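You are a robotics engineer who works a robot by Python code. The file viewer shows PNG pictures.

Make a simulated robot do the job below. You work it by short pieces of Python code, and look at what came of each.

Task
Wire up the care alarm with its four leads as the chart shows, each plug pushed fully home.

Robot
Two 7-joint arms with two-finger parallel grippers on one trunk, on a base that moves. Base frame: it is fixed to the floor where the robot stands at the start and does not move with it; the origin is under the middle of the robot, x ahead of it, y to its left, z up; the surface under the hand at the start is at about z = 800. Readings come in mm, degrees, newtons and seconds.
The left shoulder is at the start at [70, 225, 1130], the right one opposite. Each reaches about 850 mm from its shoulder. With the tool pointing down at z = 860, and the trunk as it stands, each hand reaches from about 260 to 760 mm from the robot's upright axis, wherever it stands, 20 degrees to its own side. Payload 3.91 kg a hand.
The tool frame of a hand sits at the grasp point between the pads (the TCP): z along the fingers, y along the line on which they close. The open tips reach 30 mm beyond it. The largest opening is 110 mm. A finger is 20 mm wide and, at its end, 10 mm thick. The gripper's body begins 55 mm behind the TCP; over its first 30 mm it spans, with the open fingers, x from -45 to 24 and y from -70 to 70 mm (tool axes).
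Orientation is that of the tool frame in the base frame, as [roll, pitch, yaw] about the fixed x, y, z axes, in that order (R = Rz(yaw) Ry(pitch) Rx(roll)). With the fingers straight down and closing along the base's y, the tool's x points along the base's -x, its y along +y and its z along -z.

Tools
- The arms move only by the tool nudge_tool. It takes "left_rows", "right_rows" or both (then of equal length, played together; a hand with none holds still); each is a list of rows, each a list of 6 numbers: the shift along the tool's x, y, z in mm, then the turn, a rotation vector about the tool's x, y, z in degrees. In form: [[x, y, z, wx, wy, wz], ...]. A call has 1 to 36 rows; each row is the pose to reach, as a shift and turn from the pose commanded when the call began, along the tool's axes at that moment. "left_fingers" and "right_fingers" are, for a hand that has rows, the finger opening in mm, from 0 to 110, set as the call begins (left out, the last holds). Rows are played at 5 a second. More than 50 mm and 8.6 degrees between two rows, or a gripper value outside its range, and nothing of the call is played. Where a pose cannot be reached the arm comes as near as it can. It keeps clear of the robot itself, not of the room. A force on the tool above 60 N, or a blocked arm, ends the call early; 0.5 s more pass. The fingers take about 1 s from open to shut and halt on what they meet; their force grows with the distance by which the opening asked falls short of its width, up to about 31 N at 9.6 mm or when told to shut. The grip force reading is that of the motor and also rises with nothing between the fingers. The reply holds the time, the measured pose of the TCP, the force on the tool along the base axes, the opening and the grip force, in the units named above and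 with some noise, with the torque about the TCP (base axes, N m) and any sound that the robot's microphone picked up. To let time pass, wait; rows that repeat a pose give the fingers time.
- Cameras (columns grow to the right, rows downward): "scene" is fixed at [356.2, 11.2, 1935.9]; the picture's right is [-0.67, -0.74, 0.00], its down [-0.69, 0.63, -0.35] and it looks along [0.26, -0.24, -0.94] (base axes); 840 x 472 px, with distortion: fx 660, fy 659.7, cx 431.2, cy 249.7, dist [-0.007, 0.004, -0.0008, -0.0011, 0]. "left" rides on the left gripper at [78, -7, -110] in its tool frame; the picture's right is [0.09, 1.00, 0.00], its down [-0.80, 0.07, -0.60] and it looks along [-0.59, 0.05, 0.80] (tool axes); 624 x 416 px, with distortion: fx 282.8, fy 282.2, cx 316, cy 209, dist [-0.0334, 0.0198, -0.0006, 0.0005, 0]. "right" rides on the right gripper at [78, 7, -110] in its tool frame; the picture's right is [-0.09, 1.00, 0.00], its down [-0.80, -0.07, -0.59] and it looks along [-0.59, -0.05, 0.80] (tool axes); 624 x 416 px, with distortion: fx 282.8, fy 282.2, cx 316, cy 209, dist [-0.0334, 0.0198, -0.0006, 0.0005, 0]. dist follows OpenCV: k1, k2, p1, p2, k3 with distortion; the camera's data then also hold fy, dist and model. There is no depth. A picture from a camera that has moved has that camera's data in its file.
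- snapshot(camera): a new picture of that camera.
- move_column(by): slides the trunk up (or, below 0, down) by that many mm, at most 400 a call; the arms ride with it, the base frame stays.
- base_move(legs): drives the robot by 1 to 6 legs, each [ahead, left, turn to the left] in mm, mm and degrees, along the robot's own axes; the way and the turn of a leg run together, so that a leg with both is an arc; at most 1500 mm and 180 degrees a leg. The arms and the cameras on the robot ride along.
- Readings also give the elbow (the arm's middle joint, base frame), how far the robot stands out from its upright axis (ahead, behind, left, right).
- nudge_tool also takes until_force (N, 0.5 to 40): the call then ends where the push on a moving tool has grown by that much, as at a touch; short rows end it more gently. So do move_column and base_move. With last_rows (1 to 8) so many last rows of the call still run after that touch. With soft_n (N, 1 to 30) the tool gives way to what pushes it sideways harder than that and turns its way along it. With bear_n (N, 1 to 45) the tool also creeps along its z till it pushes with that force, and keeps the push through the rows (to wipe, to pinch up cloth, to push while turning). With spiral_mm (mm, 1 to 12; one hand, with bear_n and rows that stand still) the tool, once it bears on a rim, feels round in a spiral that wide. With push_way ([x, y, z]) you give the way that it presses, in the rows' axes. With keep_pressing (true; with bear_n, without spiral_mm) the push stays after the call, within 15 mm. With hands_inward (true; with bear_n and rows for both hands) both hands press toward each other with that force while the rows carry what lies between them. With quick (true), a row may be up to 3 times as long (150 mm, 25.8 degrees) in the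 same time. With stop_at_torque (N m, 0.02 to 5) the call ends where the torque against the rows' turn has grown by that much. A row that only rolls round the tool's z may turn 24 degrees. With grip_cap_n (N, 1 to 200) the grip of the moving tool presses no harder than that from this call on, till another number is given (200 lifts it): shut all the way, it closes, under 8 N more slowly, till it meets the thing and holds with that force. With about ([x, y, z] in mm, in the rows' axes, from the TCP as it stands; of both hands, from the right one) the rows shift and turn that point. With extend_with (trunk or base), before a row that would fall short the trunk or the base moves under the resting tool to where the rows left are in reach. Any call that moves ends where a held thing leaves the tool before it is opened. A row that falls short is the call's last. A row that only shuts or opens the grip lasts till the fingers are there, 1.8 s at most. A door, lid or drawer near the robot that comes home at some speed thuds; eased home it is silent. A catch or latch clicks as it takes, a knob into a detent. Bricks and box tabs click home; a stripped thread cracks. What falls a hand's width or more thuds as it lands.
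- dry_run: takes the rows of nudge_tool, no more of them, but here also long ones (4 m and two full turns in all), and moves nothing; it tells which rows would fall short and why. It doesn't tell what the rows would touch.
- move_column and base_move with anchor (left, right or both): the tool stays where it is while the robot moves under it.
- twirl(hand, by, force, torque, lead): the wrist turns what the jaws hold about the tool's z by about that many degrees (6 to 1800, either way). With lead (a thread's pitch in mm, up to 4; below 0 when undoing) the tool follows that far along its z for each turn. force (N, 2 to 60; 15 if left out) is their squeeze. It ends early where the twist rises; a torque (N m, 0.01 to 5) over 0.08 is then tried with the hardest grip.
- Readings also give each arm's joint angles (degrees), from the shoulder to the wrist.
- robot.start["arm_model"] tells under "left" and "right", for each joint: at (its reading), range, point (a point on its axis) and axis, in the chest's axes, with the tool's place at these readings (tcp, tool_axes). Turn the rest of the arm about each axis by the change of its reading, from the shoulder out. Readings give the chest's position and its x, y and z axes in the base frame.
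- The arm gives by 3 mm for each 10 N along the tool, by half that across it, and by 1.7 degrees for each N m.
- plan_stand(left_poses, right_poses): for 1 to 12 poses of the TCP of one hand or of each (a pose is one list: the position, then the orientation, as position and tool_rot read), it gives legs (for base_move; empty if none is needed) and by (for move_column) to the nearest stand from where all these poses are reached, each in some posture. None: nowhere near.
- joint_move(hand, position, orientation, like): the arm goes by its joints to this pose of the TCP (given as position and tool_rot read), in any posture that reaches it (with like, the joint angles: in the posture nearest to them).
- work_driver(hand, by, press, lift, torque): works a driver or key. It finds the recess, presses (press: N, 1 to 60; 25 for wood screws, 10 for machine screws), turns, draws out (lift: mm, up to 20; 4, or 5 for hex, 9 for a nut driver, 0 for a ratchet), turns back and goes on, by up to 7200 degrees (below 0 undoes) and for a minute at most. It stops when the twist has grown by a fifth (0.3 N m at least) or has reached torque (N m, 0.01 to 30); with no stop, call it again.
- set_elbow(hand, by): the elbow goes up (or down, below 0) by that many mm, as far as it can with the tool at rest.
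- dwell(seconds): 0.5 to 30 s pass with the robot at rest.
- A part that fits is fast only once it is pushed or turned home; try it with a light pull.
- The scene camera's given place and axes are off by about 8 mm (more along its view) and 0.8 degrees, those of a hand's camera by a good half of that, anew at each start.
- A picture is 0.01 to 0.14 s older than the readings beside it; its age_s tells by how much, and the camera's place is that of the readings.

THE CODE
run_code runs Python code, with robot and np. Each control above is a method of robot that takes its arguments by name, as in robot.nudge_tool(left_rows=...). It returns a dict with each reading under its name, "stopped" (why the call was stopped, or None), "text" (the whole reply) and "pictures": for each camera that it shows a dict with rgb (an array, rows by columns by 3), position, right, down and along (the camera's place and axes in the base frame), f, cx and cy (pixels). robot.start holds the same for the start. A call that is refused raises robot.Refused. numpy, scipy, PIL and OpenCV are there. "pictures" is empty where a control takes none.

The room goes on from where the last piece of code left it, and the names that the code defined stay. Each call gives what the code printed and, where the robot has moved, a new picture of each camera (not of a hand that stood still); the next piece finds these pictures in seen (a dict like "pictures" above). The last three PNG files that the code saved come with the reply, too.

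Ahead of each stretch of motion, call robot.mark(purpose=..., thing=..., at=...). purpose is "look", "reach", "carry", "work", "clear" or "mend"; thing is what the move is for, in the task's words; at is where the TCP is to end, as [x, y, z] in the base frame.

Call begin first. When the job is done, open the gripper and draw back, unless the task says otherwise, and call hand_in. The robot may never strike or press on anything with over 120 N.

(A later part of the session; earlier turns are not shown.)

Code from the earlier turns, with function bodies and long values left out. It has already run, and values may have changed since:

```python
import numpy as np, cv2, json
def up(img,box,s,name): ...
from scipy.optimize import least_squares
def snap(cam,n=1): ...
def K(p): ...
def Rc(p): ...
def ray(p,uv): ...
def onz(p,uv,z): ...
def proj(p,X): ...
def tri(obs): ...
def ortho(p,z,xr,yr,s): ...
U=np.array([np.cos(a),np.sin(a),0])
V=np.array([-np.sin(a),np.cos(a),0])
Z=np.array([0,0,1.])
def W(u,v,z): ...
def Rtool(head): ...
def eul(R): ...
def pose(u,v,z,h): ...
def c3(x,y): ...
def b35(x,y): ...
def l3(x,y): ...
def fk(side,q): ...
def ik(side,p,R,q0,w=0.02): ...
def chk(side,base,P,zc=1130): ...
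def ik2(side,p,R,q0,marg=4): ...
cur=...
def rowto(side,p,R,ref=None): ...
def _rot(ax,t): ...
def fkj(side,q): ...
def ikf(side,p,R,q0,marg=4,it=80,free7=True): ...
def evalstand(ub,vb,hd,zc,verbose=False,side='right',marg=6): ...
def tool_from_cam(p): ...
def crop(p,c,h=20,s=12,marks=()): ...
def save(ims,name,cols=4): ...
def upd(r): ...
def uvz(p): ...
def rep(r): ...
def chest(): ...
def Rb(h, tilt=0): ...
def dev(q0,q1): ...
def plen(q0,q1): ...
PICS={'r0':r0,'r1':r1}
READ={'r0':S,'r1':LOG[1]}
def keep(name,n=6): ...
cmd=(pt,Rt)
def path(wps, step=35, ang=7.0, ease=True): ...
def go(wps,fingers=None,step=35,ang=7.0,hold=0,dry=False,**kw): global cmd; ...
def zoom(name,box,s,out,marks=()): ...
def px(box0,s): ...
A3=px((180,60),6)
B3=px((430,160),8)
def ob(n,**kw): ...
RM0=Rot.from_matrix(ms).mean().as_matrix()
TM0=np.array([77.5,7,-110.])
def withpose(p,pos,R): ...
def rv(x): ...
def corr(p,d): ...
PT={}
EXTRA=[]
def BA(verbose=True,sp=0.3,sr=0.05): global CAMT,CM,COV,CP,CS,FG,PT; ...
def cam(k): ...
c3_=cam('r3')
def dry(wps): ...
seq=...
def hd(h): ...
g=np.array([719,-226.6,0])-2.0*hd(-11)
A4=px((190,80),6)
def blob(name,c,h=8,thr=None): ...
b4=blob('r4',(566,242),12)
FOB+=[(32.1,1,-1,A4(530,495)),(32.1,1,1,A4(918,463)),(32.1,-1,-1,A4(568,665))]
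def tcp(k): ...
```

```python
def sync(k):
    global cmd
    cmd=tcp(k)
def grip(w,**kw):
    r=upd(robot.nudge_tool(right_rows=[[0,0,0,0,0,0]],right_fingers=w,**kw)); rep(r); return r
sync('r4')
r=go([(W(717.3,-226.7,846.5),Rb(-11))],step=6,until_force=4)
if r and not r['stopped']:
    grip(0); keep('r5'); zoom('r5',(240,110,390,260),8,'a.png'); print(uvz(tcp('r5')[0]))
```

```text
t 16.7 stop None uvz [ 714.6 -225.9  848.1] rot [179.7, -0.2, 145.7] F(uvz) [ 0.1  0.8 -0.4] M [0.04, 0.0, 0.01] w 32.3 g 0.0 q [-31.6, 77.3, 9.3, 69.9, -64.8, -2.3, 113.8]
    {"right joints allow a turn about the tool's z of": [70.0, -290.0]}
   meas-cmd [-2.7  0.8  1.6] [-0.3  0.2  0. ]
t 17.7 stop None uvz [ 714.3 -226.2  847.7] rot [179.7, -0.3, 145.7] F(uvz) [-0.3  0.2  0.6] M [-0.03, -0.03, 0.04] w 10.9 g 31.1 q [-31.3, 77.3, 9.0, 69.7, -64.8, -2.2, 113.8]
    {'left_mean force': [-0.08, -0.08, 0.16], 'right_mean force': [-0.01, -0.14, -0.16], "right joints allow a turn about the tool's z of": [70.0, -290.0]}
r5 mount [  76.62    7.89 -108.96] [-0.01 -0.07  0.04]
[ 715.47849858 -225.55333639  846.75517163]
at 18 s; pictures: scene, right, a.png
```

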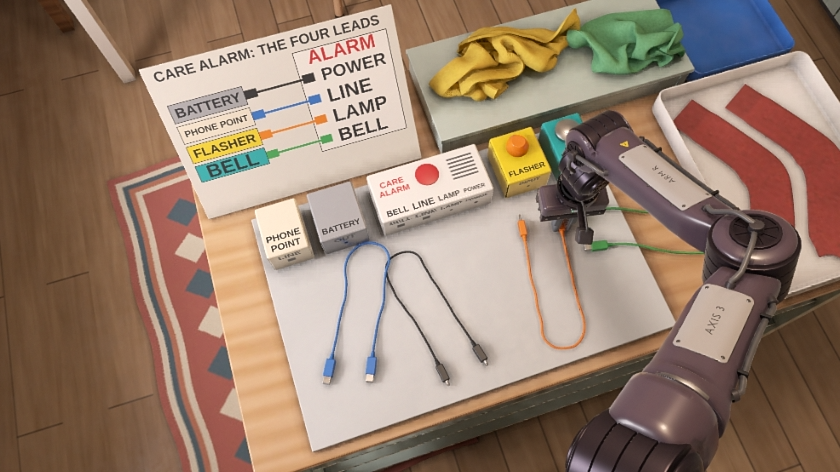

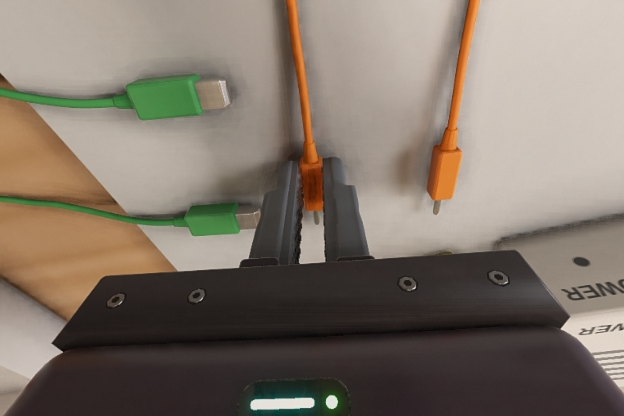

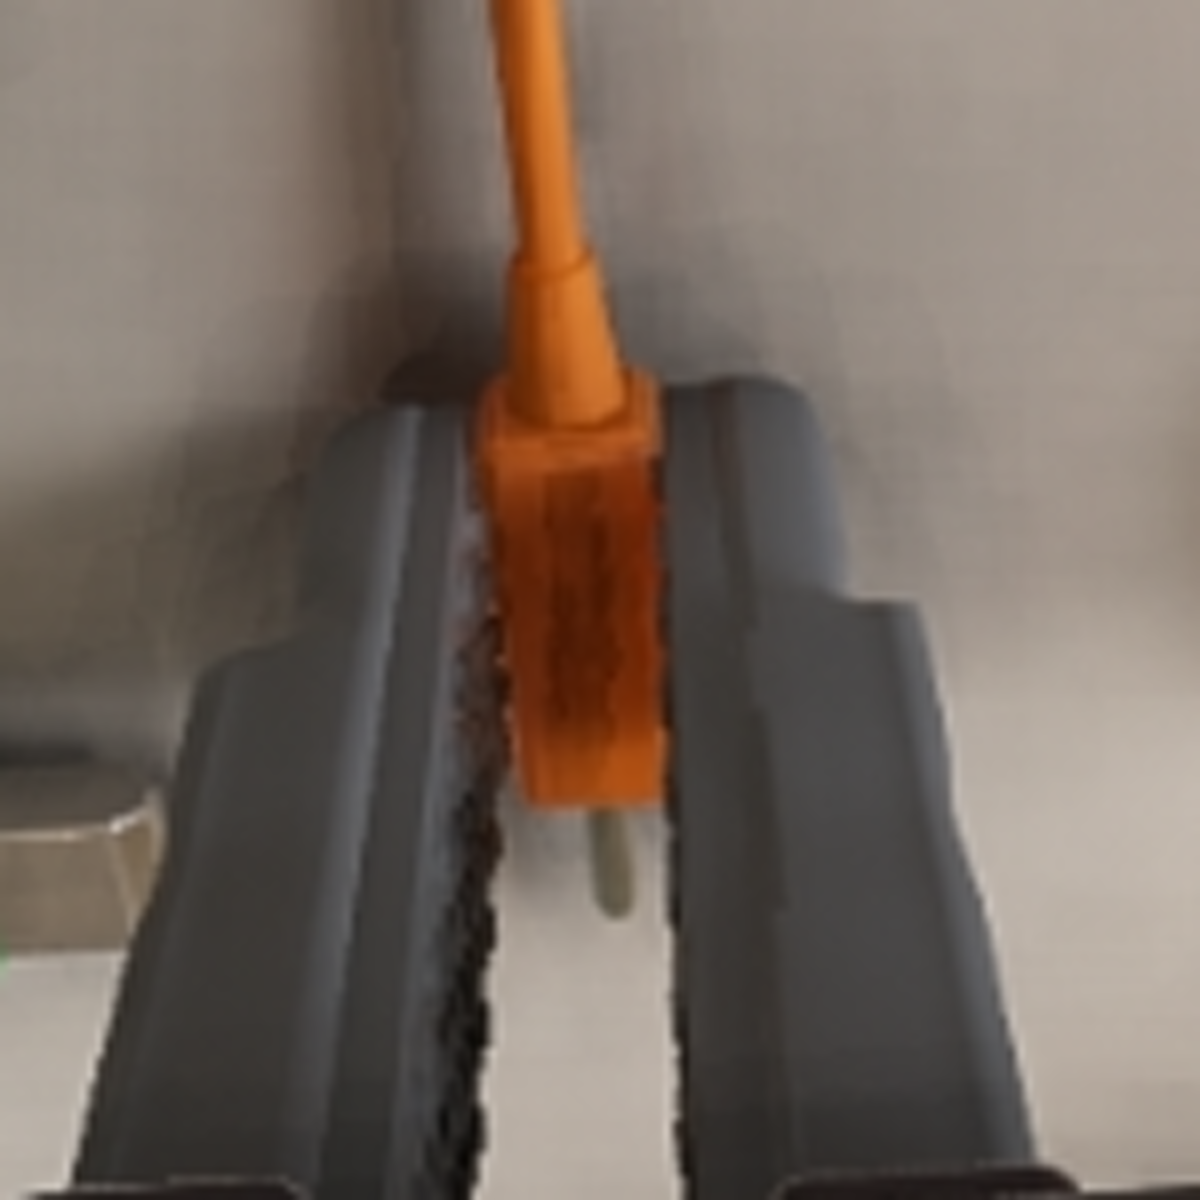

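```python
def intool(uv,x=None,y=None,z=None):
    d=ray(CAMT,uv); o=CAMT['position']; i,val=[(i,v) for i,v in enumerate((x,y,z)) if v is not None][0]
    return o+d*(val-o[i])/d[i]
A5=px((240,110),8)
print('tip in tool',intool(A5(616,920),z=26.3), 'front top edge',intool(A5(594,806),z=21))
H0=0.35
robot.mark(purpose='carry',thing='orange lead, plug to the flasher',at=[float(x) for x in W(759,-192.5,869.5)])
r=go([(W(722,-222,868),Rb(-9)),(W(742,-198,874),Rb(-2)),(W(759,-193,869.5),Rb(H0))],step=14,hold=1)
keep('r6'); zoom('r6',(240,120,390,270),8,'a.png'); print(uvz(tcp('r6')[0]))
```

```text
tip in tool [-32.95871421  -0.39382178  26.3       ] front top edge [-17.84818072  -0.59117382  21.        ]
t 19.5 stop None uvz [ 758.5 -193.8  870.8] rot [179.9, 0.0, 157.2] F(uvz) [-0.  -1.   0.2] M [0.02, -0.01, 0.01] w 10.9 g 31.1 q [3.1, 75.5, -14.8, 61.4, -72.9, -7.2, 100.2]
    {"right joints allow a turn about the tool's z of": [80.0, -280.0]}
   meas-cmd [-0.5 -0.8  1.3] [-0.1   0.   -0.15]
r6 mount [  77.54    6.86 -110.39] [-0.12  0.17 -0.04]
[ 758.13878463 -193.63507533  870.94395169]
at 20 s; pictures: scene, right, a.png
```

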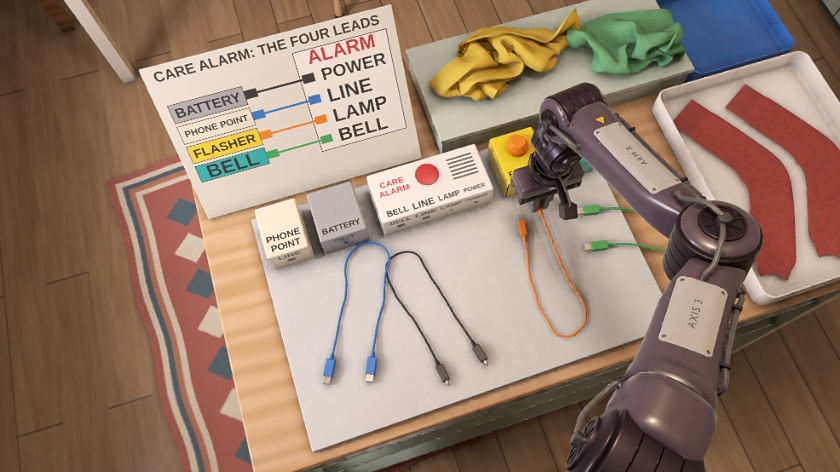

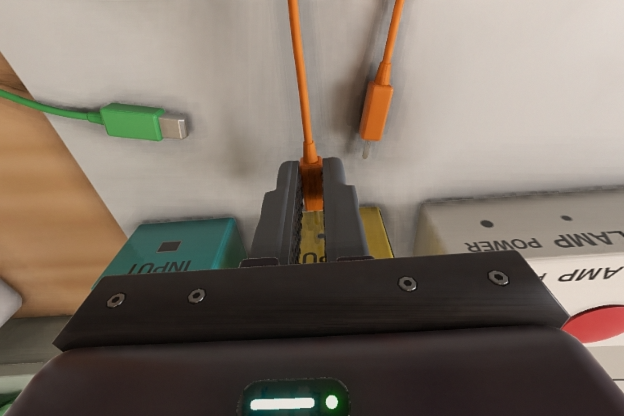

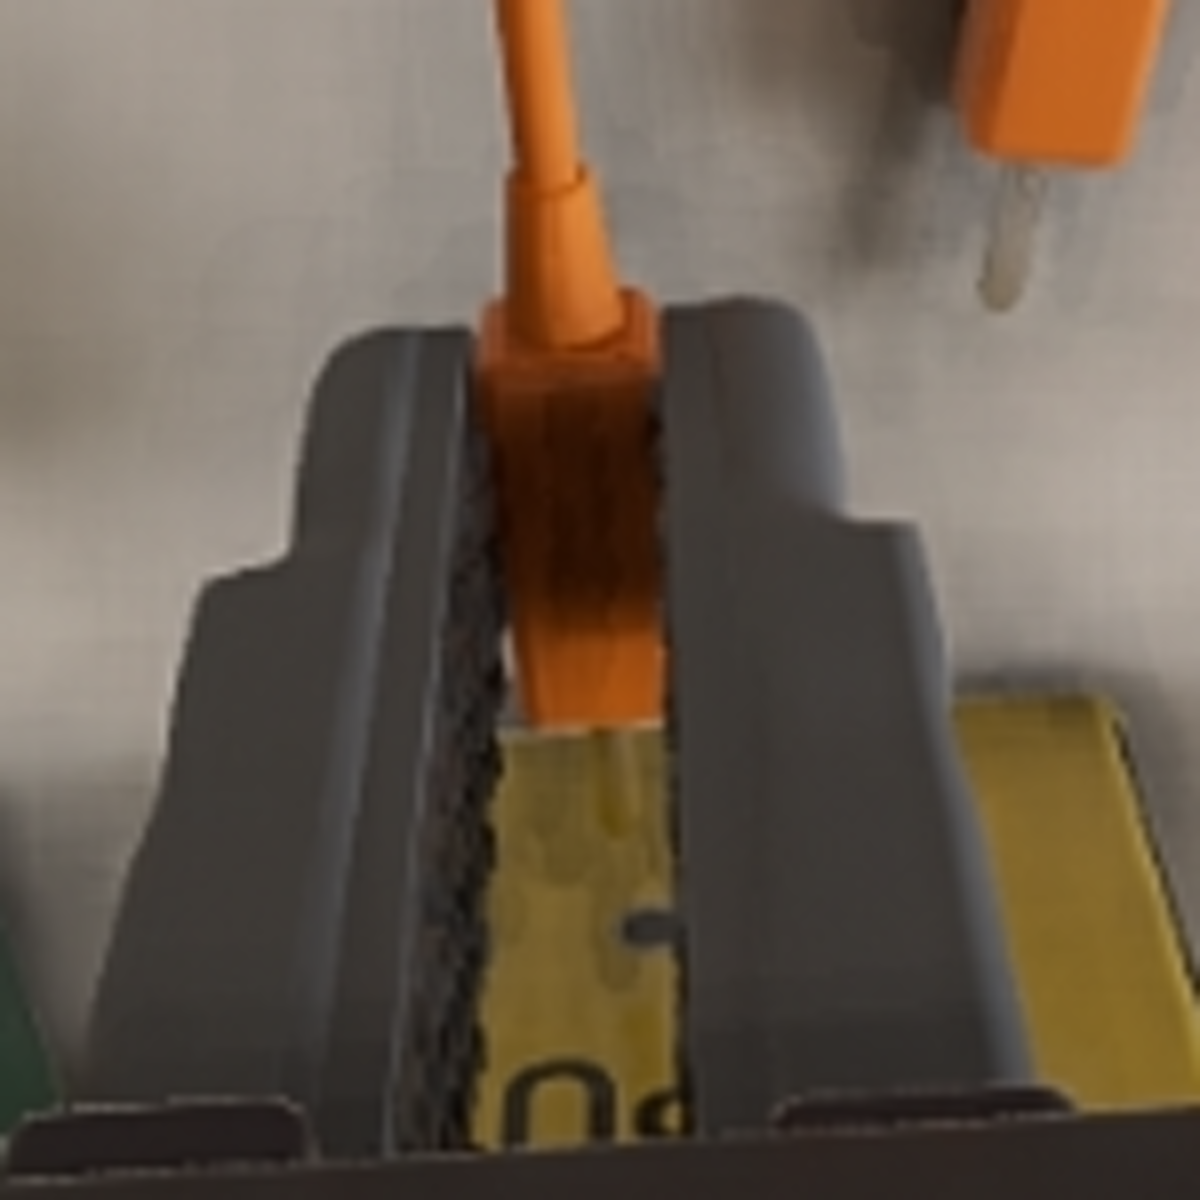

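```python
A6=px((240,120),8)
def autosock(k,names,h=10,s=.25):
    for n in names:
        uv=proj(cam(k),PT[n])[0]; b=blob(k,uv,h if n in('sPOW','sLAMP','sFL','sBAT') else 20); print(n,k,np.round(uv,1),np.round(b,1)); ob(n,**{k:b+(s,)})
autosock('r5',['sPOW']); autosock('r6',['sPOW','sLAMP','sBELL'])
ob('sFL',r6=A6(649,928)); ob('O1tip',r6=A6(997,312))
FOB+=[(11.0,1,1,A6(664,308))]
SOCK=['sBELL','sFL','sPOW','sLAMP','sLINE','sABELL','sBAT']
EXTRA[:]=[lambda P: (np.array([P[n][2] for n in SOCK])-np.mean([P[n][2] for n in SOCK]))/.4]
BA(sp=.5,sr=.08)
def rel(k,n):
    p,R=tcp(k); return R.T@(PT[n]-p)
print('socket in tool',rel('r6','sFL'),'tcp',uvz(tcp('r6')[0]),eul(tcp('r6')[1]))
print('O2tip before grasp, in r5 tool',rel('r5','O2tip'))
for z in (25,26,27): print(intool(A5(616,920),z=z))
```

```text
sPOW r5 [579.7 262.3] [580.9 261.3]
sPOW r6 [484.9 223.2] [486.5 223.4]
sLAMP r6 [563.4 217.4] [566.  217.7]
sBELL r6 [168.4 246. ] [168.8 246.2]
cost 36.8 n 115 mount [ 2.03 -3.22  2.56 -0.51  0.06  0.26] +- [0.33 0.47 0.62 0.11 0.11 0.08] scene [ 0.4  -3.11  5.37  0.83 -0.36 -0.47] fing [-0.57  1.06  0.1 ]
r0 [-0.17  0.13 -0.   -0.02 -0.03  0.03]
r1 [ 0.46  0.06  0.23 -0.01  0.12 -0.05]
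r2 [-0.04  0.53 -0.03 -0.05 -0.02  0.02]
r3 [-0.36  0.02 -0.13  0.01 -0.03 -0.  ]
r4 [ 0.4  -0.36 -0.12  0.03  0.03  0.03]
r5 [-0.14  0.28  0.08 -0.02 -0.02  0.02]
r6 [-0.16 -0.24  0.49  0.02 -0.04 -0.02]
B1top [594.8 245.3 828.5] [1.8 2.  3.9]
B2top [575.5 177.5 827.6] [1.6 1.8 3.9]
G2top [ 656.8 -275.7  825.6] [0.6 0.8 1.7]
K1top [526.8  67.1 824.1] [1.4 1.6 2.7]
O1f [ 744.4 -160.2  828.7] [2.8 0.4 3.6]
O1rel [ 709.1 -152.2  819.7] [0.8 0.4 1.4]
O1tip [ 760.9 -162.1  820.6] [0.8 0.4 1.2]
O2f [ 735.3 -230.3  823.3] [4.  3.2 7.5]
O2r [ 706.3 -224.5  823.2] [1.6 1.4 4.2]
O2rel [ 695.4 -222.9  821.5] [0.6 0.5 1.4]
O2tip [ 747.6 -232.6  821.3] [0.7 0.6 1.2]
cornL [472.7 306.7 814.5] [1.3 2.3 2.9]
cornR [ 478.8 -348.6  812.9] [0.9 1.1 3.9]
gr1 [ 842.1 -106.3  876. ] [1.  0.5 1. ]
gr2 [840.6 -59.  876.6] [1.1 0.5 1. ]
gr3 [ 882.1 -106.1  876.1] [1.1 0.6 1.1]
gr4 [880.9 -58.2 876.6] [1.2 0.6 1.1]
lampL [813.7 -18.6 872.5] [1.7 0.7 1.2]
red [864.3 -16.5 877.1] [1.1 0.6 1.1]
sABELL [798.5  54.6 844.1] [1.1 0.8 0.9]
sBAT [798.6 158.7 844.2] [1.3 1.  0.9]
sBELL [ 801.3 -291.7  844.1] [0.6 0.7 0.9]
sFL [ 800.4 -192.1  844. ] [0.7 0.5 0.9]
sLAMP [798.9 -41.7 844.2] [0.8 0.5 0.9]
sLINE [798.8   6.3 844. ] [0.9 0.6 0.9]
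sPOW [799.5 -89.2 843.9] [0.8 0.4 0.9]
[('O1rel', 'r1', array([ 1.1, -0.3])), ('lampL', 'r1', array([ 1.1, -0.2])), ('K1top', 'r1', array([-1.3,  0.4])), ('sBAT', 'sc', array([-0.8, -0.3]))]
socket in tool [-42.32268023   1.37103211  26.1973448 ] tcp [ 758.17770519 -193.90192802  870.38449666] [179.8255287   -0.19362395 157.22902468]
O2tip before grasp, in r5 tool [-32.65384449  -0.63769344  25.47498793]
[-32.00239688  -0.32136741  25.        ]
[-32.84481194  -0.39336145  26.        ]
[-33.68722699  -0.4653555   27.        ]
at 20 s; pictures: none, as the robot has not moved
```

```python
def rows_(rows,**kw):
    global cmd
    r=upd(robot.nudge_tool(right_rows=[[float(x) for x in a] for a in rows],**kw)); rep(r)
    if r['stopped'] or 'bear_n' in kw: cmd=cur['right']
    else: a=np.array(rows[-1],float); cmd=(cmd[0]+cmd[1]@a[:3],cmd[1]@rv(a[3:]))
    return r
robot.mark(purpose='work',thing='orange plug into the flasher',at=[float(x) for x in W(782.5,-192,870)])
dy,dz=1.7,0.6
rows=[[-2.5,dy*.6,dz*.6,0,0,0],[-5,dy,dz,0,0,0],[-6.5,dy,dz,0,0,0]]+[[-x,dy,dz,0,0,0] for x in np.arange(7.5,28,1.0)]
r=rows_(rows,until_force=10)
keep('r7'); zoom('r7',(240,120,390,270),8,'a.png'); print(uvz(tcp('r7')[0]))
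```

```text
t 22.6 stop stopped in row 13 (right hand): the force on the tool changed by as much as was asked; the commanded pose now lies on the row's line, as far along as the tool got uvz [ 771.2 -190.8  871.1] rot [180.0, 0.1, 157.1] F(uvz) [-0.6 -1.2  2.1] M [-0.09, -0.07, -0.05] w 10.9 g 31.5 q [11.1, 72.6, -17.6, 55.9, -75.1, -10.7, 96.4]
    {"right joints allow a turn about the tool's z of": [80.0, -280.0], 'stopped in row 13 (right hand)': "the force on the tool changed by as much as was asked; the commanded pose now lies on the row's line, as far along as the tool got"}
r7 mount [  77.52    4.08 -110.14] [-0.14  0.08 -0.02]
[ 771.01060687 -193.44377698  871.10372128]
at 23 s; pictures: scene, right, a.png
```

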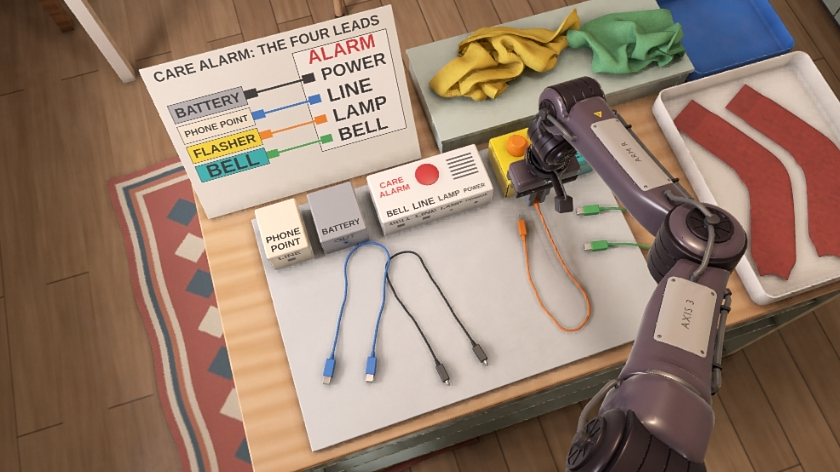

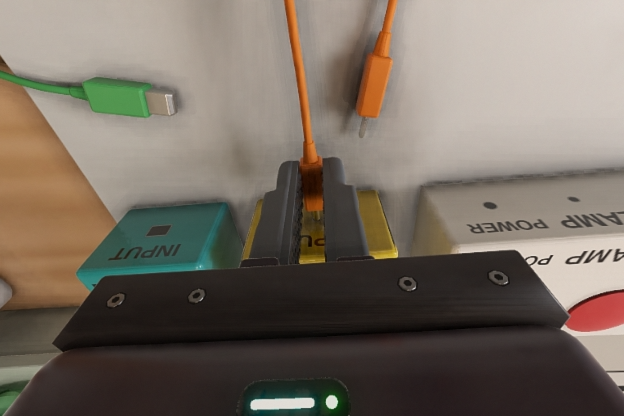

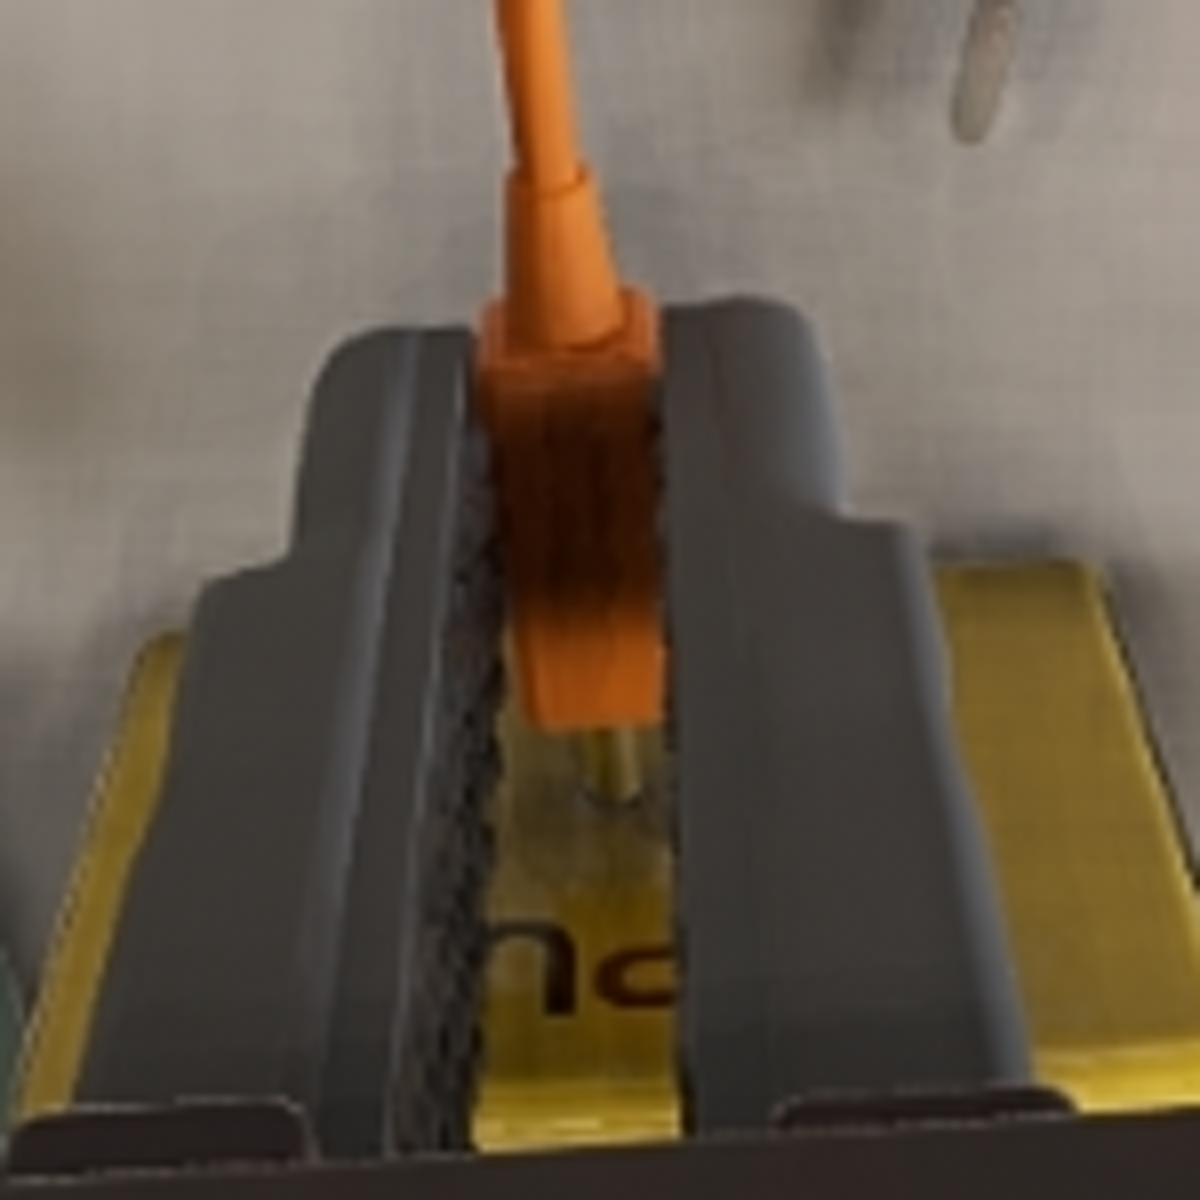

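```python
rows=[[-x,0,0,0,0,0] for x in [1.5,3]+list(np.arange(4,19,1.0))]
r=rows_(rows,until_force=24)
keep('r8'); zoom('r8',(240,120,390,270),8,'a.png'); print(uvz(tcp('r8')[0]))
```

```text
t 26.4 stop None uvz [ 782.3 -191.1  872.1] rot [-179.9, -0.9, 157.2] F(uvz) [-14.5  -0.6   2.6] M [0.01, 0.22, -0.01] w 10.9 g 31.1 q [21.7, 68.7, -21.6, 46.6, -78.1, -15.1, 90.6]
    {"right joints allow a turn about the tool's z of": [90.0, -270.0], 'heard': 'snap'}
r8 mount [  78.53    6.03 -108.99] [-0.05  0.01  0.  ]
[ 781.21030957 -191.94549746  871.0908924 ]
at 26 s; pictures: scene, right, a.png
```

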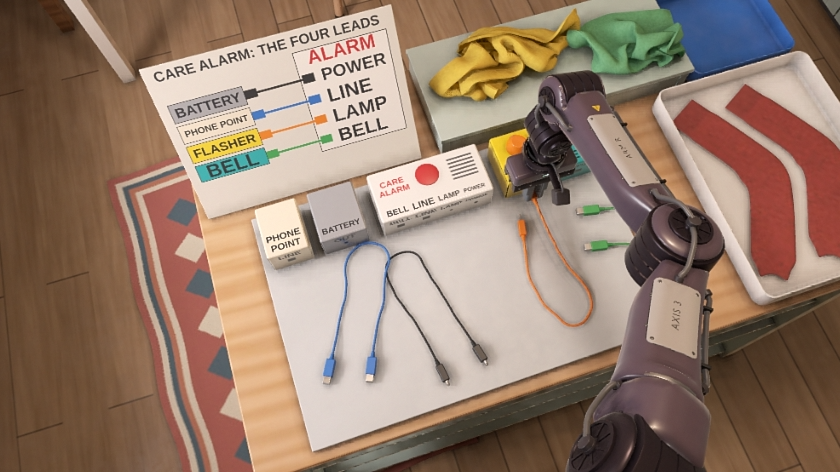

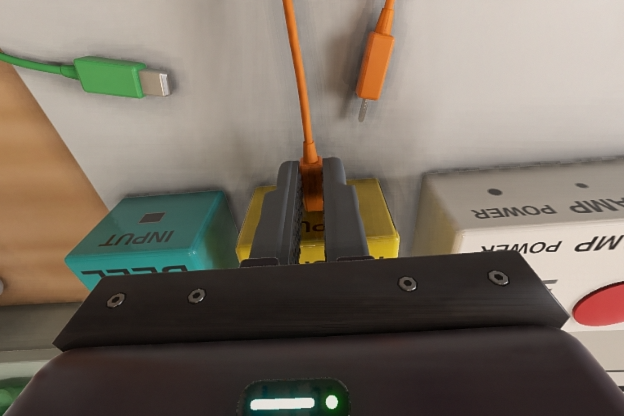

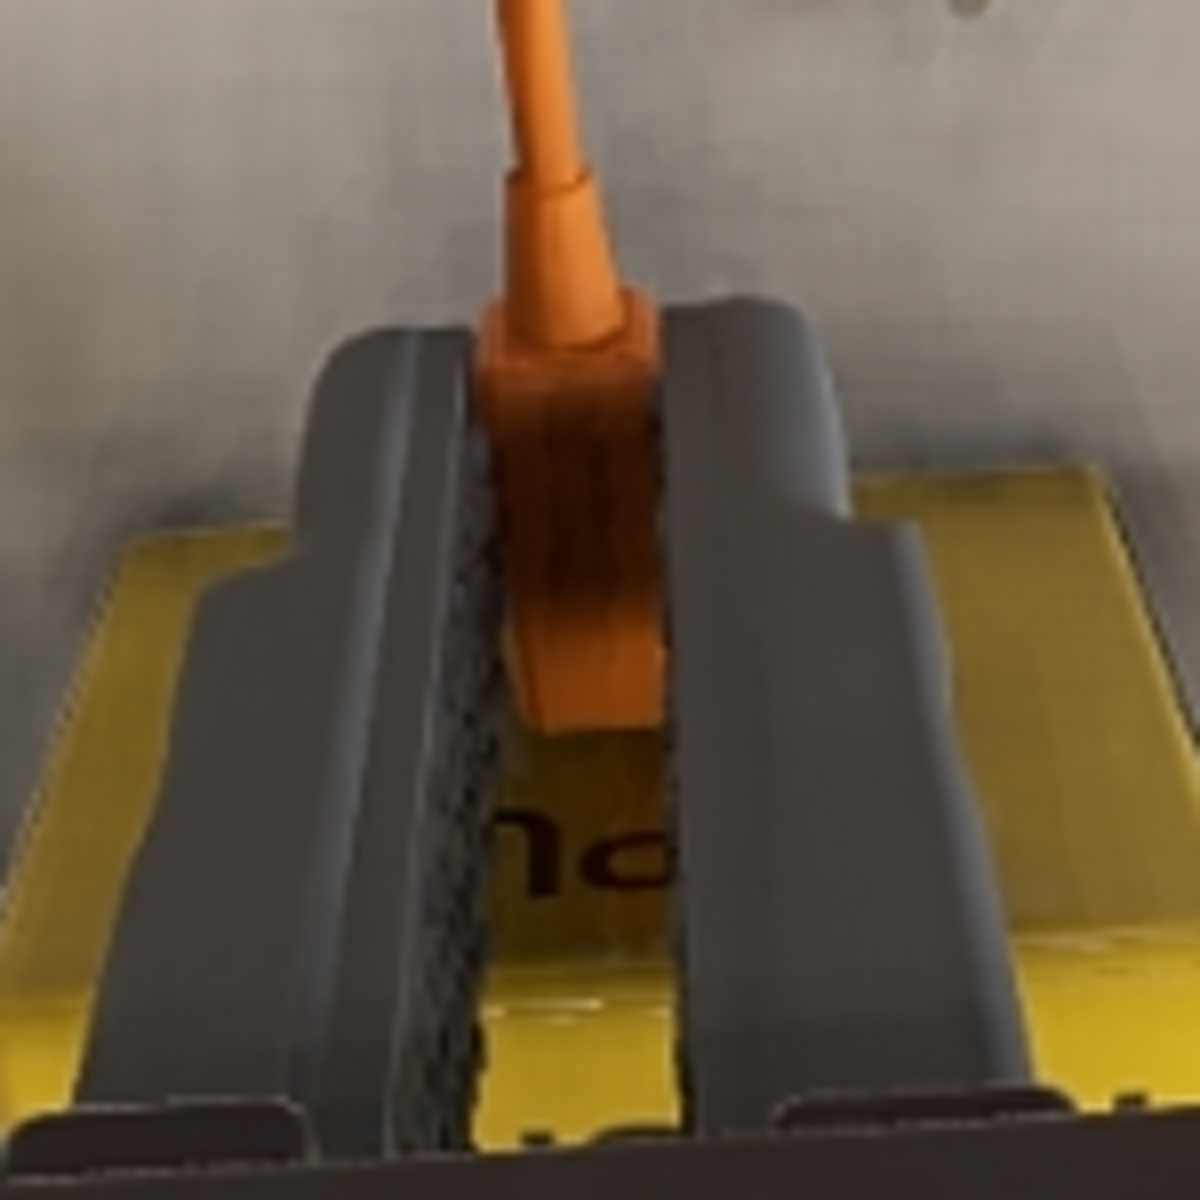

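```python
def locate(k,names,extra=()):
    # refine this picture's pose from known sockets (with the reading as a prior)
    c0=corr(PICS[k],CM); o=[]
    for n in names:
        uv=proj(c0,PT[n])[0]; o.append((PT[n],np.array(blob(k,uv,10 if n in('sPOW','sLAMP','sFL','sBAT') else 20))))
    o+=list(extra)
    pr=np.array(READ[k]['right_position'])
    def f(d):
        pc=corr(PICS[k],d); Rt=Rc(pc)@RM0.T; t=pc['position']-Rt@TM0
        e=(proj(corr(pc,CM),[a for a,b in o])-np.array([b for a,b in o])).ravel()/.25 if o else []
        return np.r_[e,d/[.8,.8,.8,.1,.1,.1],(t-pr)/.8]
    s=least_squares(f,np.zeros(6)); CP[k]=s.x
    print(k,'tcp',uvz(tcp(k)[0]).round(1),'rot',eul(tcp(k)[1]).round(2),'res',(s.fun[:2*len(o)]*.25).round(1))
for k in ('r7','r8'): locate(k,['sPOW','sLAMP','sBELL'])
print('socket in tool',rel('r7','sFL'),rel('r8','sFL'))
r=rows_([[3,0,0,0,0,0],[6,0,0,0,0,0],[8,0,0,0,0,0],[8.5,0,0,0,0,0],[8.5,0,0,0,0,0]])
keep('r9'); locate('r9',['sPOW','sLAMP','sBELL']); print(rel('r9','sFL'))
save([zoom(k,(270,150,360,260),8,None) for k in('r8','r9')],'a.png')
```

```text
r7 tcp [ 771.6 -192.3  871. ] rot [1.7986e+02 3.0000e-02 1.5714e+02] res [ 0.1  0.  -0.1 -0.   0.   0. ]
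r8 tcp [ 781.9 -192.   871.5] rot [-179.93   -0.88  157.21] res [-0.1  0.   0.  -0.   0.   0. ]
socket in tool [-28.75489115  -0.0889907   26.91959366] [-18.86719751  -0.2068194   27.16440101]
t 27.4 stop None uvz [ 781.8 -190.9  871.6] rot [179.9, 0.0, 157.1] F(uvz) [ 0.5 -2.3  1.9] M [-0.08, -0.08, -0.01] w 10.9 g 30.8 q [16.8, 70.6, -19.6, 51.2, -76.4, -13.2, 93.4]
    {"right joints allow a turn about the tool's z of": [90.0, -280.0]}
r9 mount [  77.34    5.95 -109.59] [ 0.1  -0.02  0.05]
r9 tcp [ 781.5 -192.   871.2] rot [-179.98   -0.    157.05] res [-0.  0. -0. -0. -0. -0.]
[-18.90412362  -0.12520177  27.11951767]
at 27 s; pictures: scene, a.png
```

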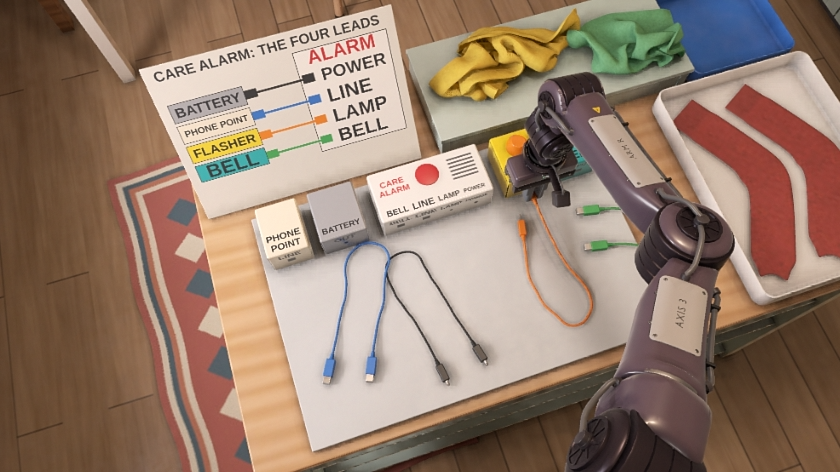

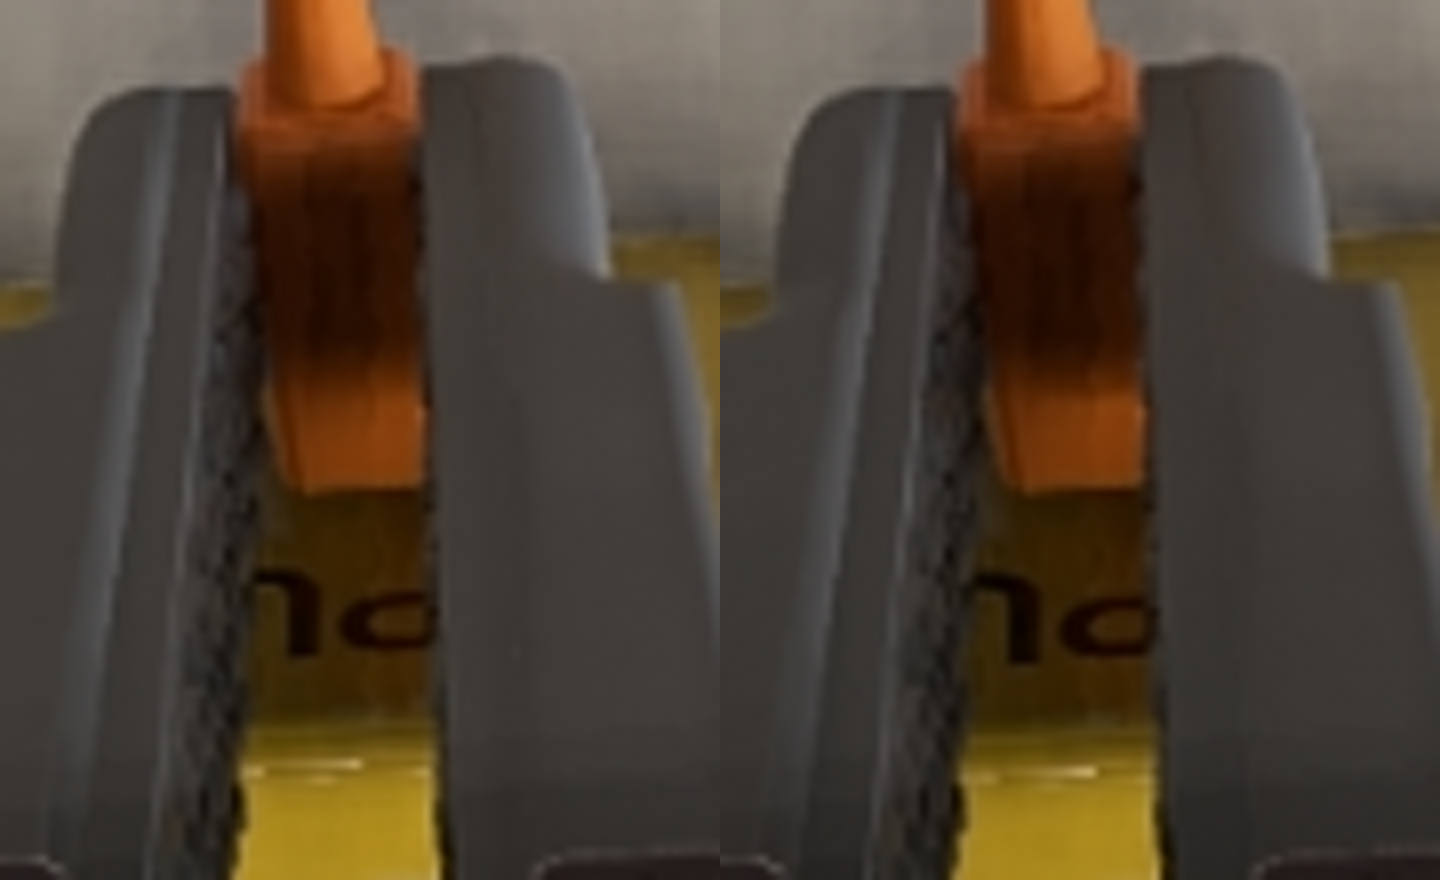

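```python
r=rows_([[2.2,0,0,0,0,0],[2.2,0,0,0,0,0]])
keep('r10'); locate('r10',['sPOW','sLAMP','sBELL']); print(rel('r10','sFL'))
# where O1 lies now
def plug_color(k,col):
    im=PICS[k]['rgb'].astype(int); R_,G_,B_=im[...,0],im[...,1],im[...,2]
    return {'o':(R_-B_>80)&(R_>1.45*G_),'g':(G_-R_>25)&(G_-B_>25),'b':(B_-R_>40)}[col]
def orthob(c_,z,ur,vr,s,grid=10):
    us=np.arange(ur[1],ur[0],-1/s); vs=np.arange(vr[1],vr[0],-1/s)
    Uu,Vv=np.meshgrid(us,vs,indexing='ij'); P=Uu.reshape(-1,1)*U+Vv.reshape(-1,1)*V+Z*z
    uv=proj(c_,P).reshape(Uu.shape+(2,)).astype(np.float32); uv[((P-c_['position'])@c_['along']).reshape(Uu.shape)<=1]=-9
    im=cv2.remap(c_['rgb'],uv[...,0],uv[...,1],cv2.INTER_CUBIC); ov=im.copy()
    for x in range(int(np.ceil(ur[0]/grid))*grid,int(ur[1]),grid):
        rr=int(round((ur[1]-x)*s)); cv2.line(ov,(0,rr),(im.shape[1],rr),(0,255,255),1); cv2.putText(im,str(x),(2,rr-2),0,.45,(255,0,0),1); cv2.putText(ov,str(x),(2,rr-2),0,.45,(255,0,0),1)
    for y in range(int(np.ceil(vr[0]/grid))*grid,int(vr[1]),grid):
        cc=int(round((vr[1]-y)*s)); cv2.line(ov,(cc,0),(cc,im.shape[0]),(0,255,255),1); cv2.putText(im,str(y),(cc+2,14),0,.45,(255,0,0),1); cv2.putText(ov,str(y),(cc+2,14),0,.45,(255,0,0),1)
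    return cv2.addWeighted(im,.65,ov,.35,0)
save([orthob(cam('r10'),826.5,(690,780),(-190,-130),10),orthob(cam('r4'),826.5,(690,780),(-190,-130),10)],'a.png')
```

```text
t 28.0 stop None uvz [ 781.  -191.5  870.8] rot [180.0, 0.5, 157.0] F(uvz) [ 6.5 -2.7  0.7] M [-0.16, -0.15, -0.08] w 10.9 g 30.7 q [14.7, 71.4, -18.8, 53.1, -75.7, -12.4, 94.7]
    {"right joints allow a turn about the tool's z of": [80.0, -280.0]}
r10 mount [  78.03    7.21 -110.99] [0.02 0.08 0.02]
r10 tcp [ 781.1 -191.9  871. ] rot [-179.97    0.43  156.94] res [-0.1  0.   0.   0.   0.  -0. ]
[-19.13521571  -0.20136473  27.12324276]
at 28 s; pictures: scene, a.png
```

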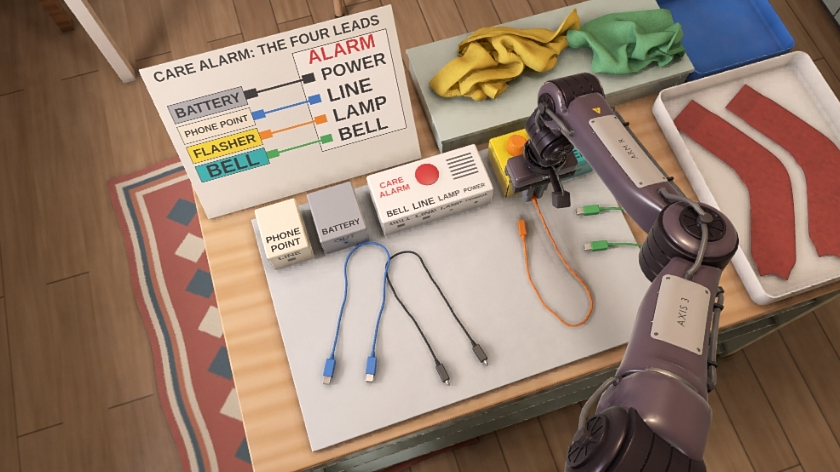

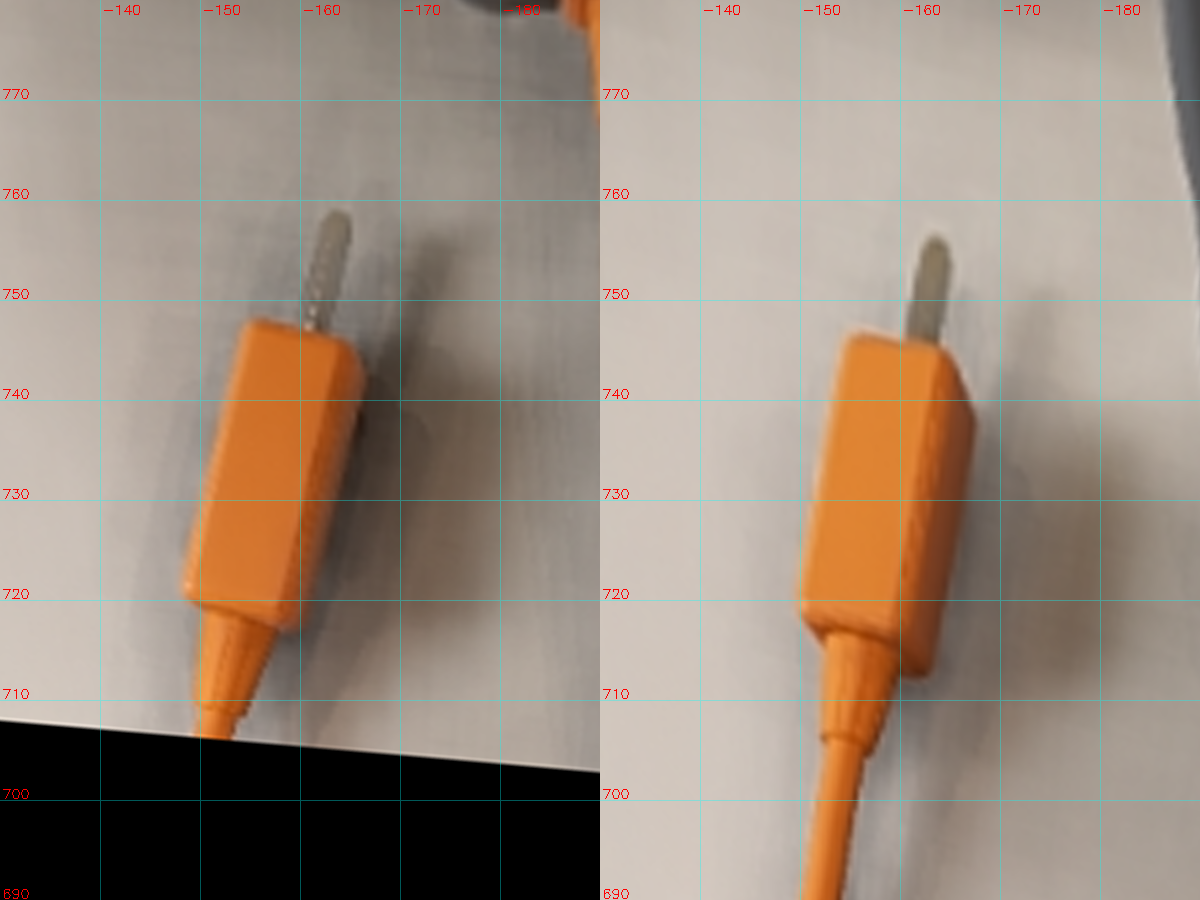

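```python
def release(back=-2.0,w=30,dy=0,dz=0):
    robot.mark(purpose='clear',thing='plug',at=[float(x) for x in cmd[0]+[0,0,30]])
    return rows_([[back,dy,dz,0,0,0]]*2,right_fingers=w)
r=release()
if r['right_width']>24:
    cmd=(cur['right'][0],Rb(H0))
    g=np.array([733,-156.3,0])-2.5*hd(-12.5)
    robot.mark(purpose='reach',thing='orange lead, plug for LAMP',at=[float(x) for x in W(g[0],g[1],847)])
    r=go([(W(778,-191,897),Rb(0)),(W(745,-163,890),Rb(-9)),(W(g[0],g[1],866),Rb(-12.5)),(W(g[0],g[1],853),Rb(-12.5)),(W(g[0],g[1],847.5),Rb(-12.5))],step=18)
    keep('r11'); locate('r11',['sPOW']); zoom('r11',(190,100,450,270),6,'a.png')
```

```text
t 28.8 stop None uvz [ 780.5 -189.7  870.1] rot [179.9, -0.1, 156.9] F(uvz) [ 0.7  1.4 -0.6] M [0.0, 0.0, -0.01] w 30.0 g 0.0 q [16.5, 70.5, -19.5, 51.3, -76.4, -12.9, 93.6]
    {"right joints allow a turn about the tool's z of": [90.0, -280.0]}
t 31.3 stop None uvz [ 730.4 -157.8  848. ] rot [179.9, 0.0, 144.1] F(uvz) [-0.2 -0.1  0.1] M [-0.01, 0.01, 0.0] w 30.0 g 0.0 q [-5.5, 74.3, -10.7, 71.1, -69.3, -9.4, 120.7]
    {"right joints allow a turn about the tool's z of": [60.0, -300.0]}
   meas-cmd [-0.2 -2.   0.5] [-0.1 -0.   0.1]
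r11 mount [  77.42    6.86 -109.59] [-0.12  0.03 -0.03]
r11 tcp [ 731.8 -157.7  849.5] rot [1.7970e+02 1.0000e-01 1.4408e+02] res [0.  0.2]
at 31 s; pictures: scene, right, a.png
```

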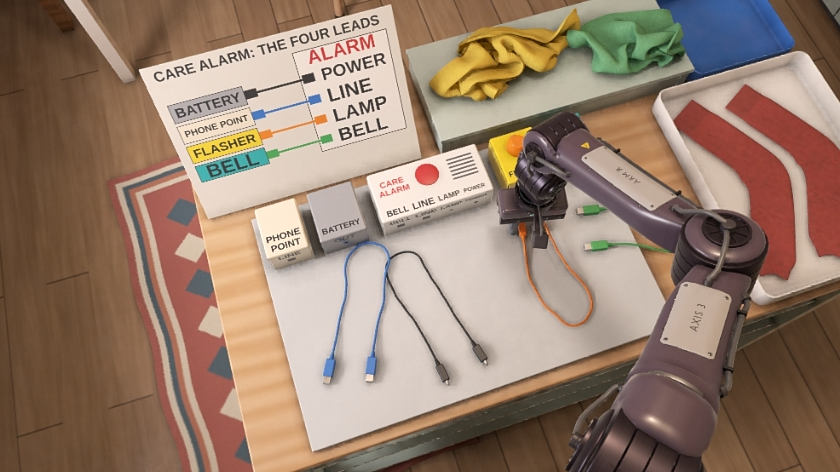

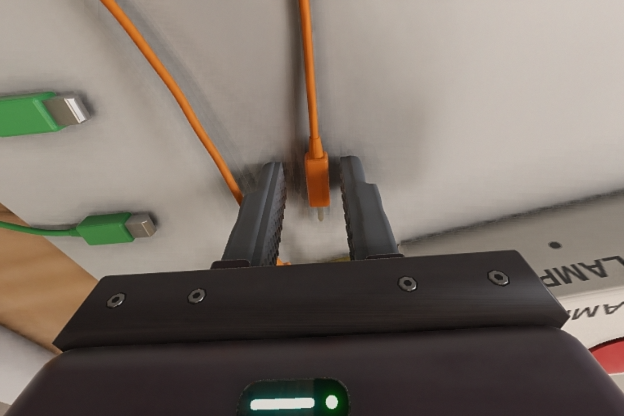

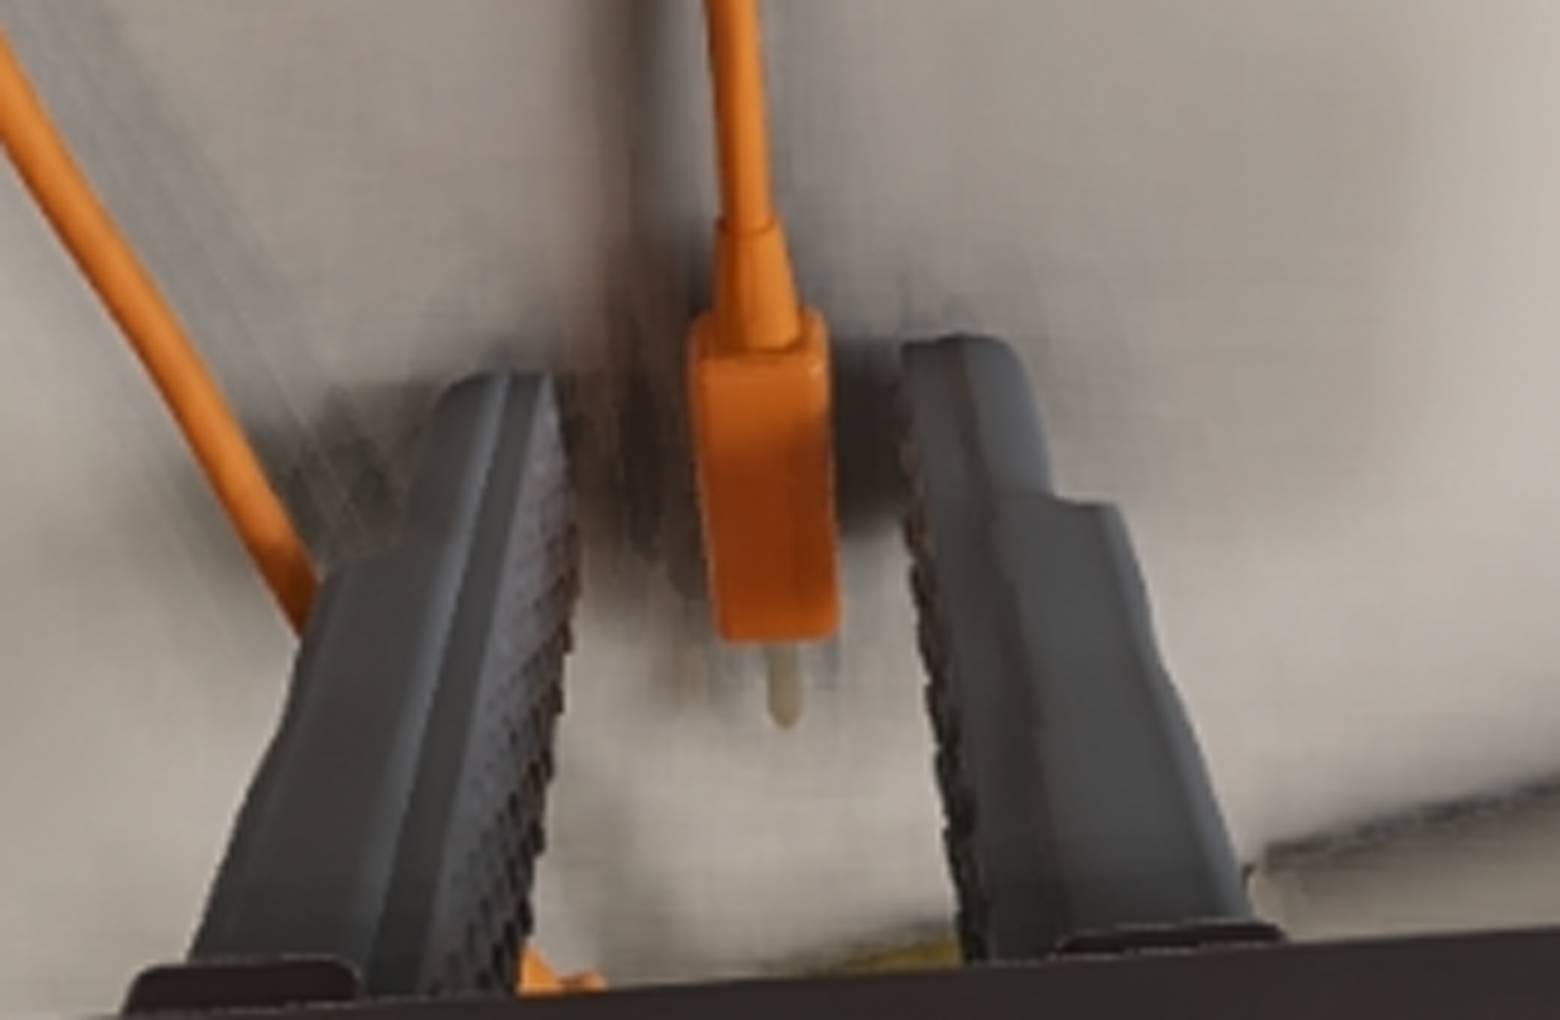

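```python
A=px((190,100),6); print(intool(A(785,730),z=27.8),intool(A(748,232),z=27.8))
r=rows_([[0.5,2.0,1.2,0,0,0]]*2,right_fingers=0)
keep('r12'); locate('r12',['sPOW'])
ims=[zoom('r12',(270,140,360,260),8,None)]
if 8<r['right_width']<13:
    cmd=(tcp('r12')[0],Rb(-12.5))
    s=uvz(PT['sLAMP'])
    robot.mark(purpose='carry',thing='orange lead, plug to LAMP',at=[float(x) for x in W(s[0]-42,s[1],s[2]+26.5)])
    r=go([(W(730,-148,872),Rb(-10)),(W(738,-70,876),Rb(-2)),(W(s[0]-42,s[1],s[2]+26.5),Rb(H0))],step=22,hold=1)
    keep('r13'); ims.append(zoom('r13',(270,140,360,260),8,None))
save(ims,'a.png')
```

```text
[-31.92986752   2.0695146   27.8       ] [21.96712132  3.39905634 27.8       ]
t 32.0 stop None uvz [ 730.  -154.6  847.3] rot [180.0, -0.1, 144.1] F(uvz) [ 0.5 -0.9 -0.1] M [0.01, 0.01, 0.02] w 10.8 g 30.9 q [-5.1, 74.1, -10.9, 71.3, -69.6, -9.7, 120.9]
    {"right joints allow a turn about the tool's z of": [60.0, -300.0]}
r12 mount [  76.6     5.79 -108.77] [-0.16  0.16 -0.13]
r12 tcp [ 731.1 -153.8  848.1] rot [ 1.7973e+02 -1.6000e-01  1.4428e+02] res [0.1 0.1]
t 34.0 stop None uvz [757.  -42.  870.9] rot [179.9, 0.2, 157.1] F(uvz) [-0.2 -0.4  0.4] M [-0.02, -0.02, 0.0] w 10.8 g 30.6 q [27.6, 65.6, -33.1, 69.6, -78.8, -19.0, 117.8]
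    {"right joints allow a turn about the tool's z of": [50.0, -300.0]}
   meas-cmd [ 0.1 -0.3  0.2] [-0.1  -0.2  -0.05]
r13 mount [  77.65    6.31 -109.56] [-0.09  0.07  0.03]
at 34 s; pictures: scene, right, a.png
```

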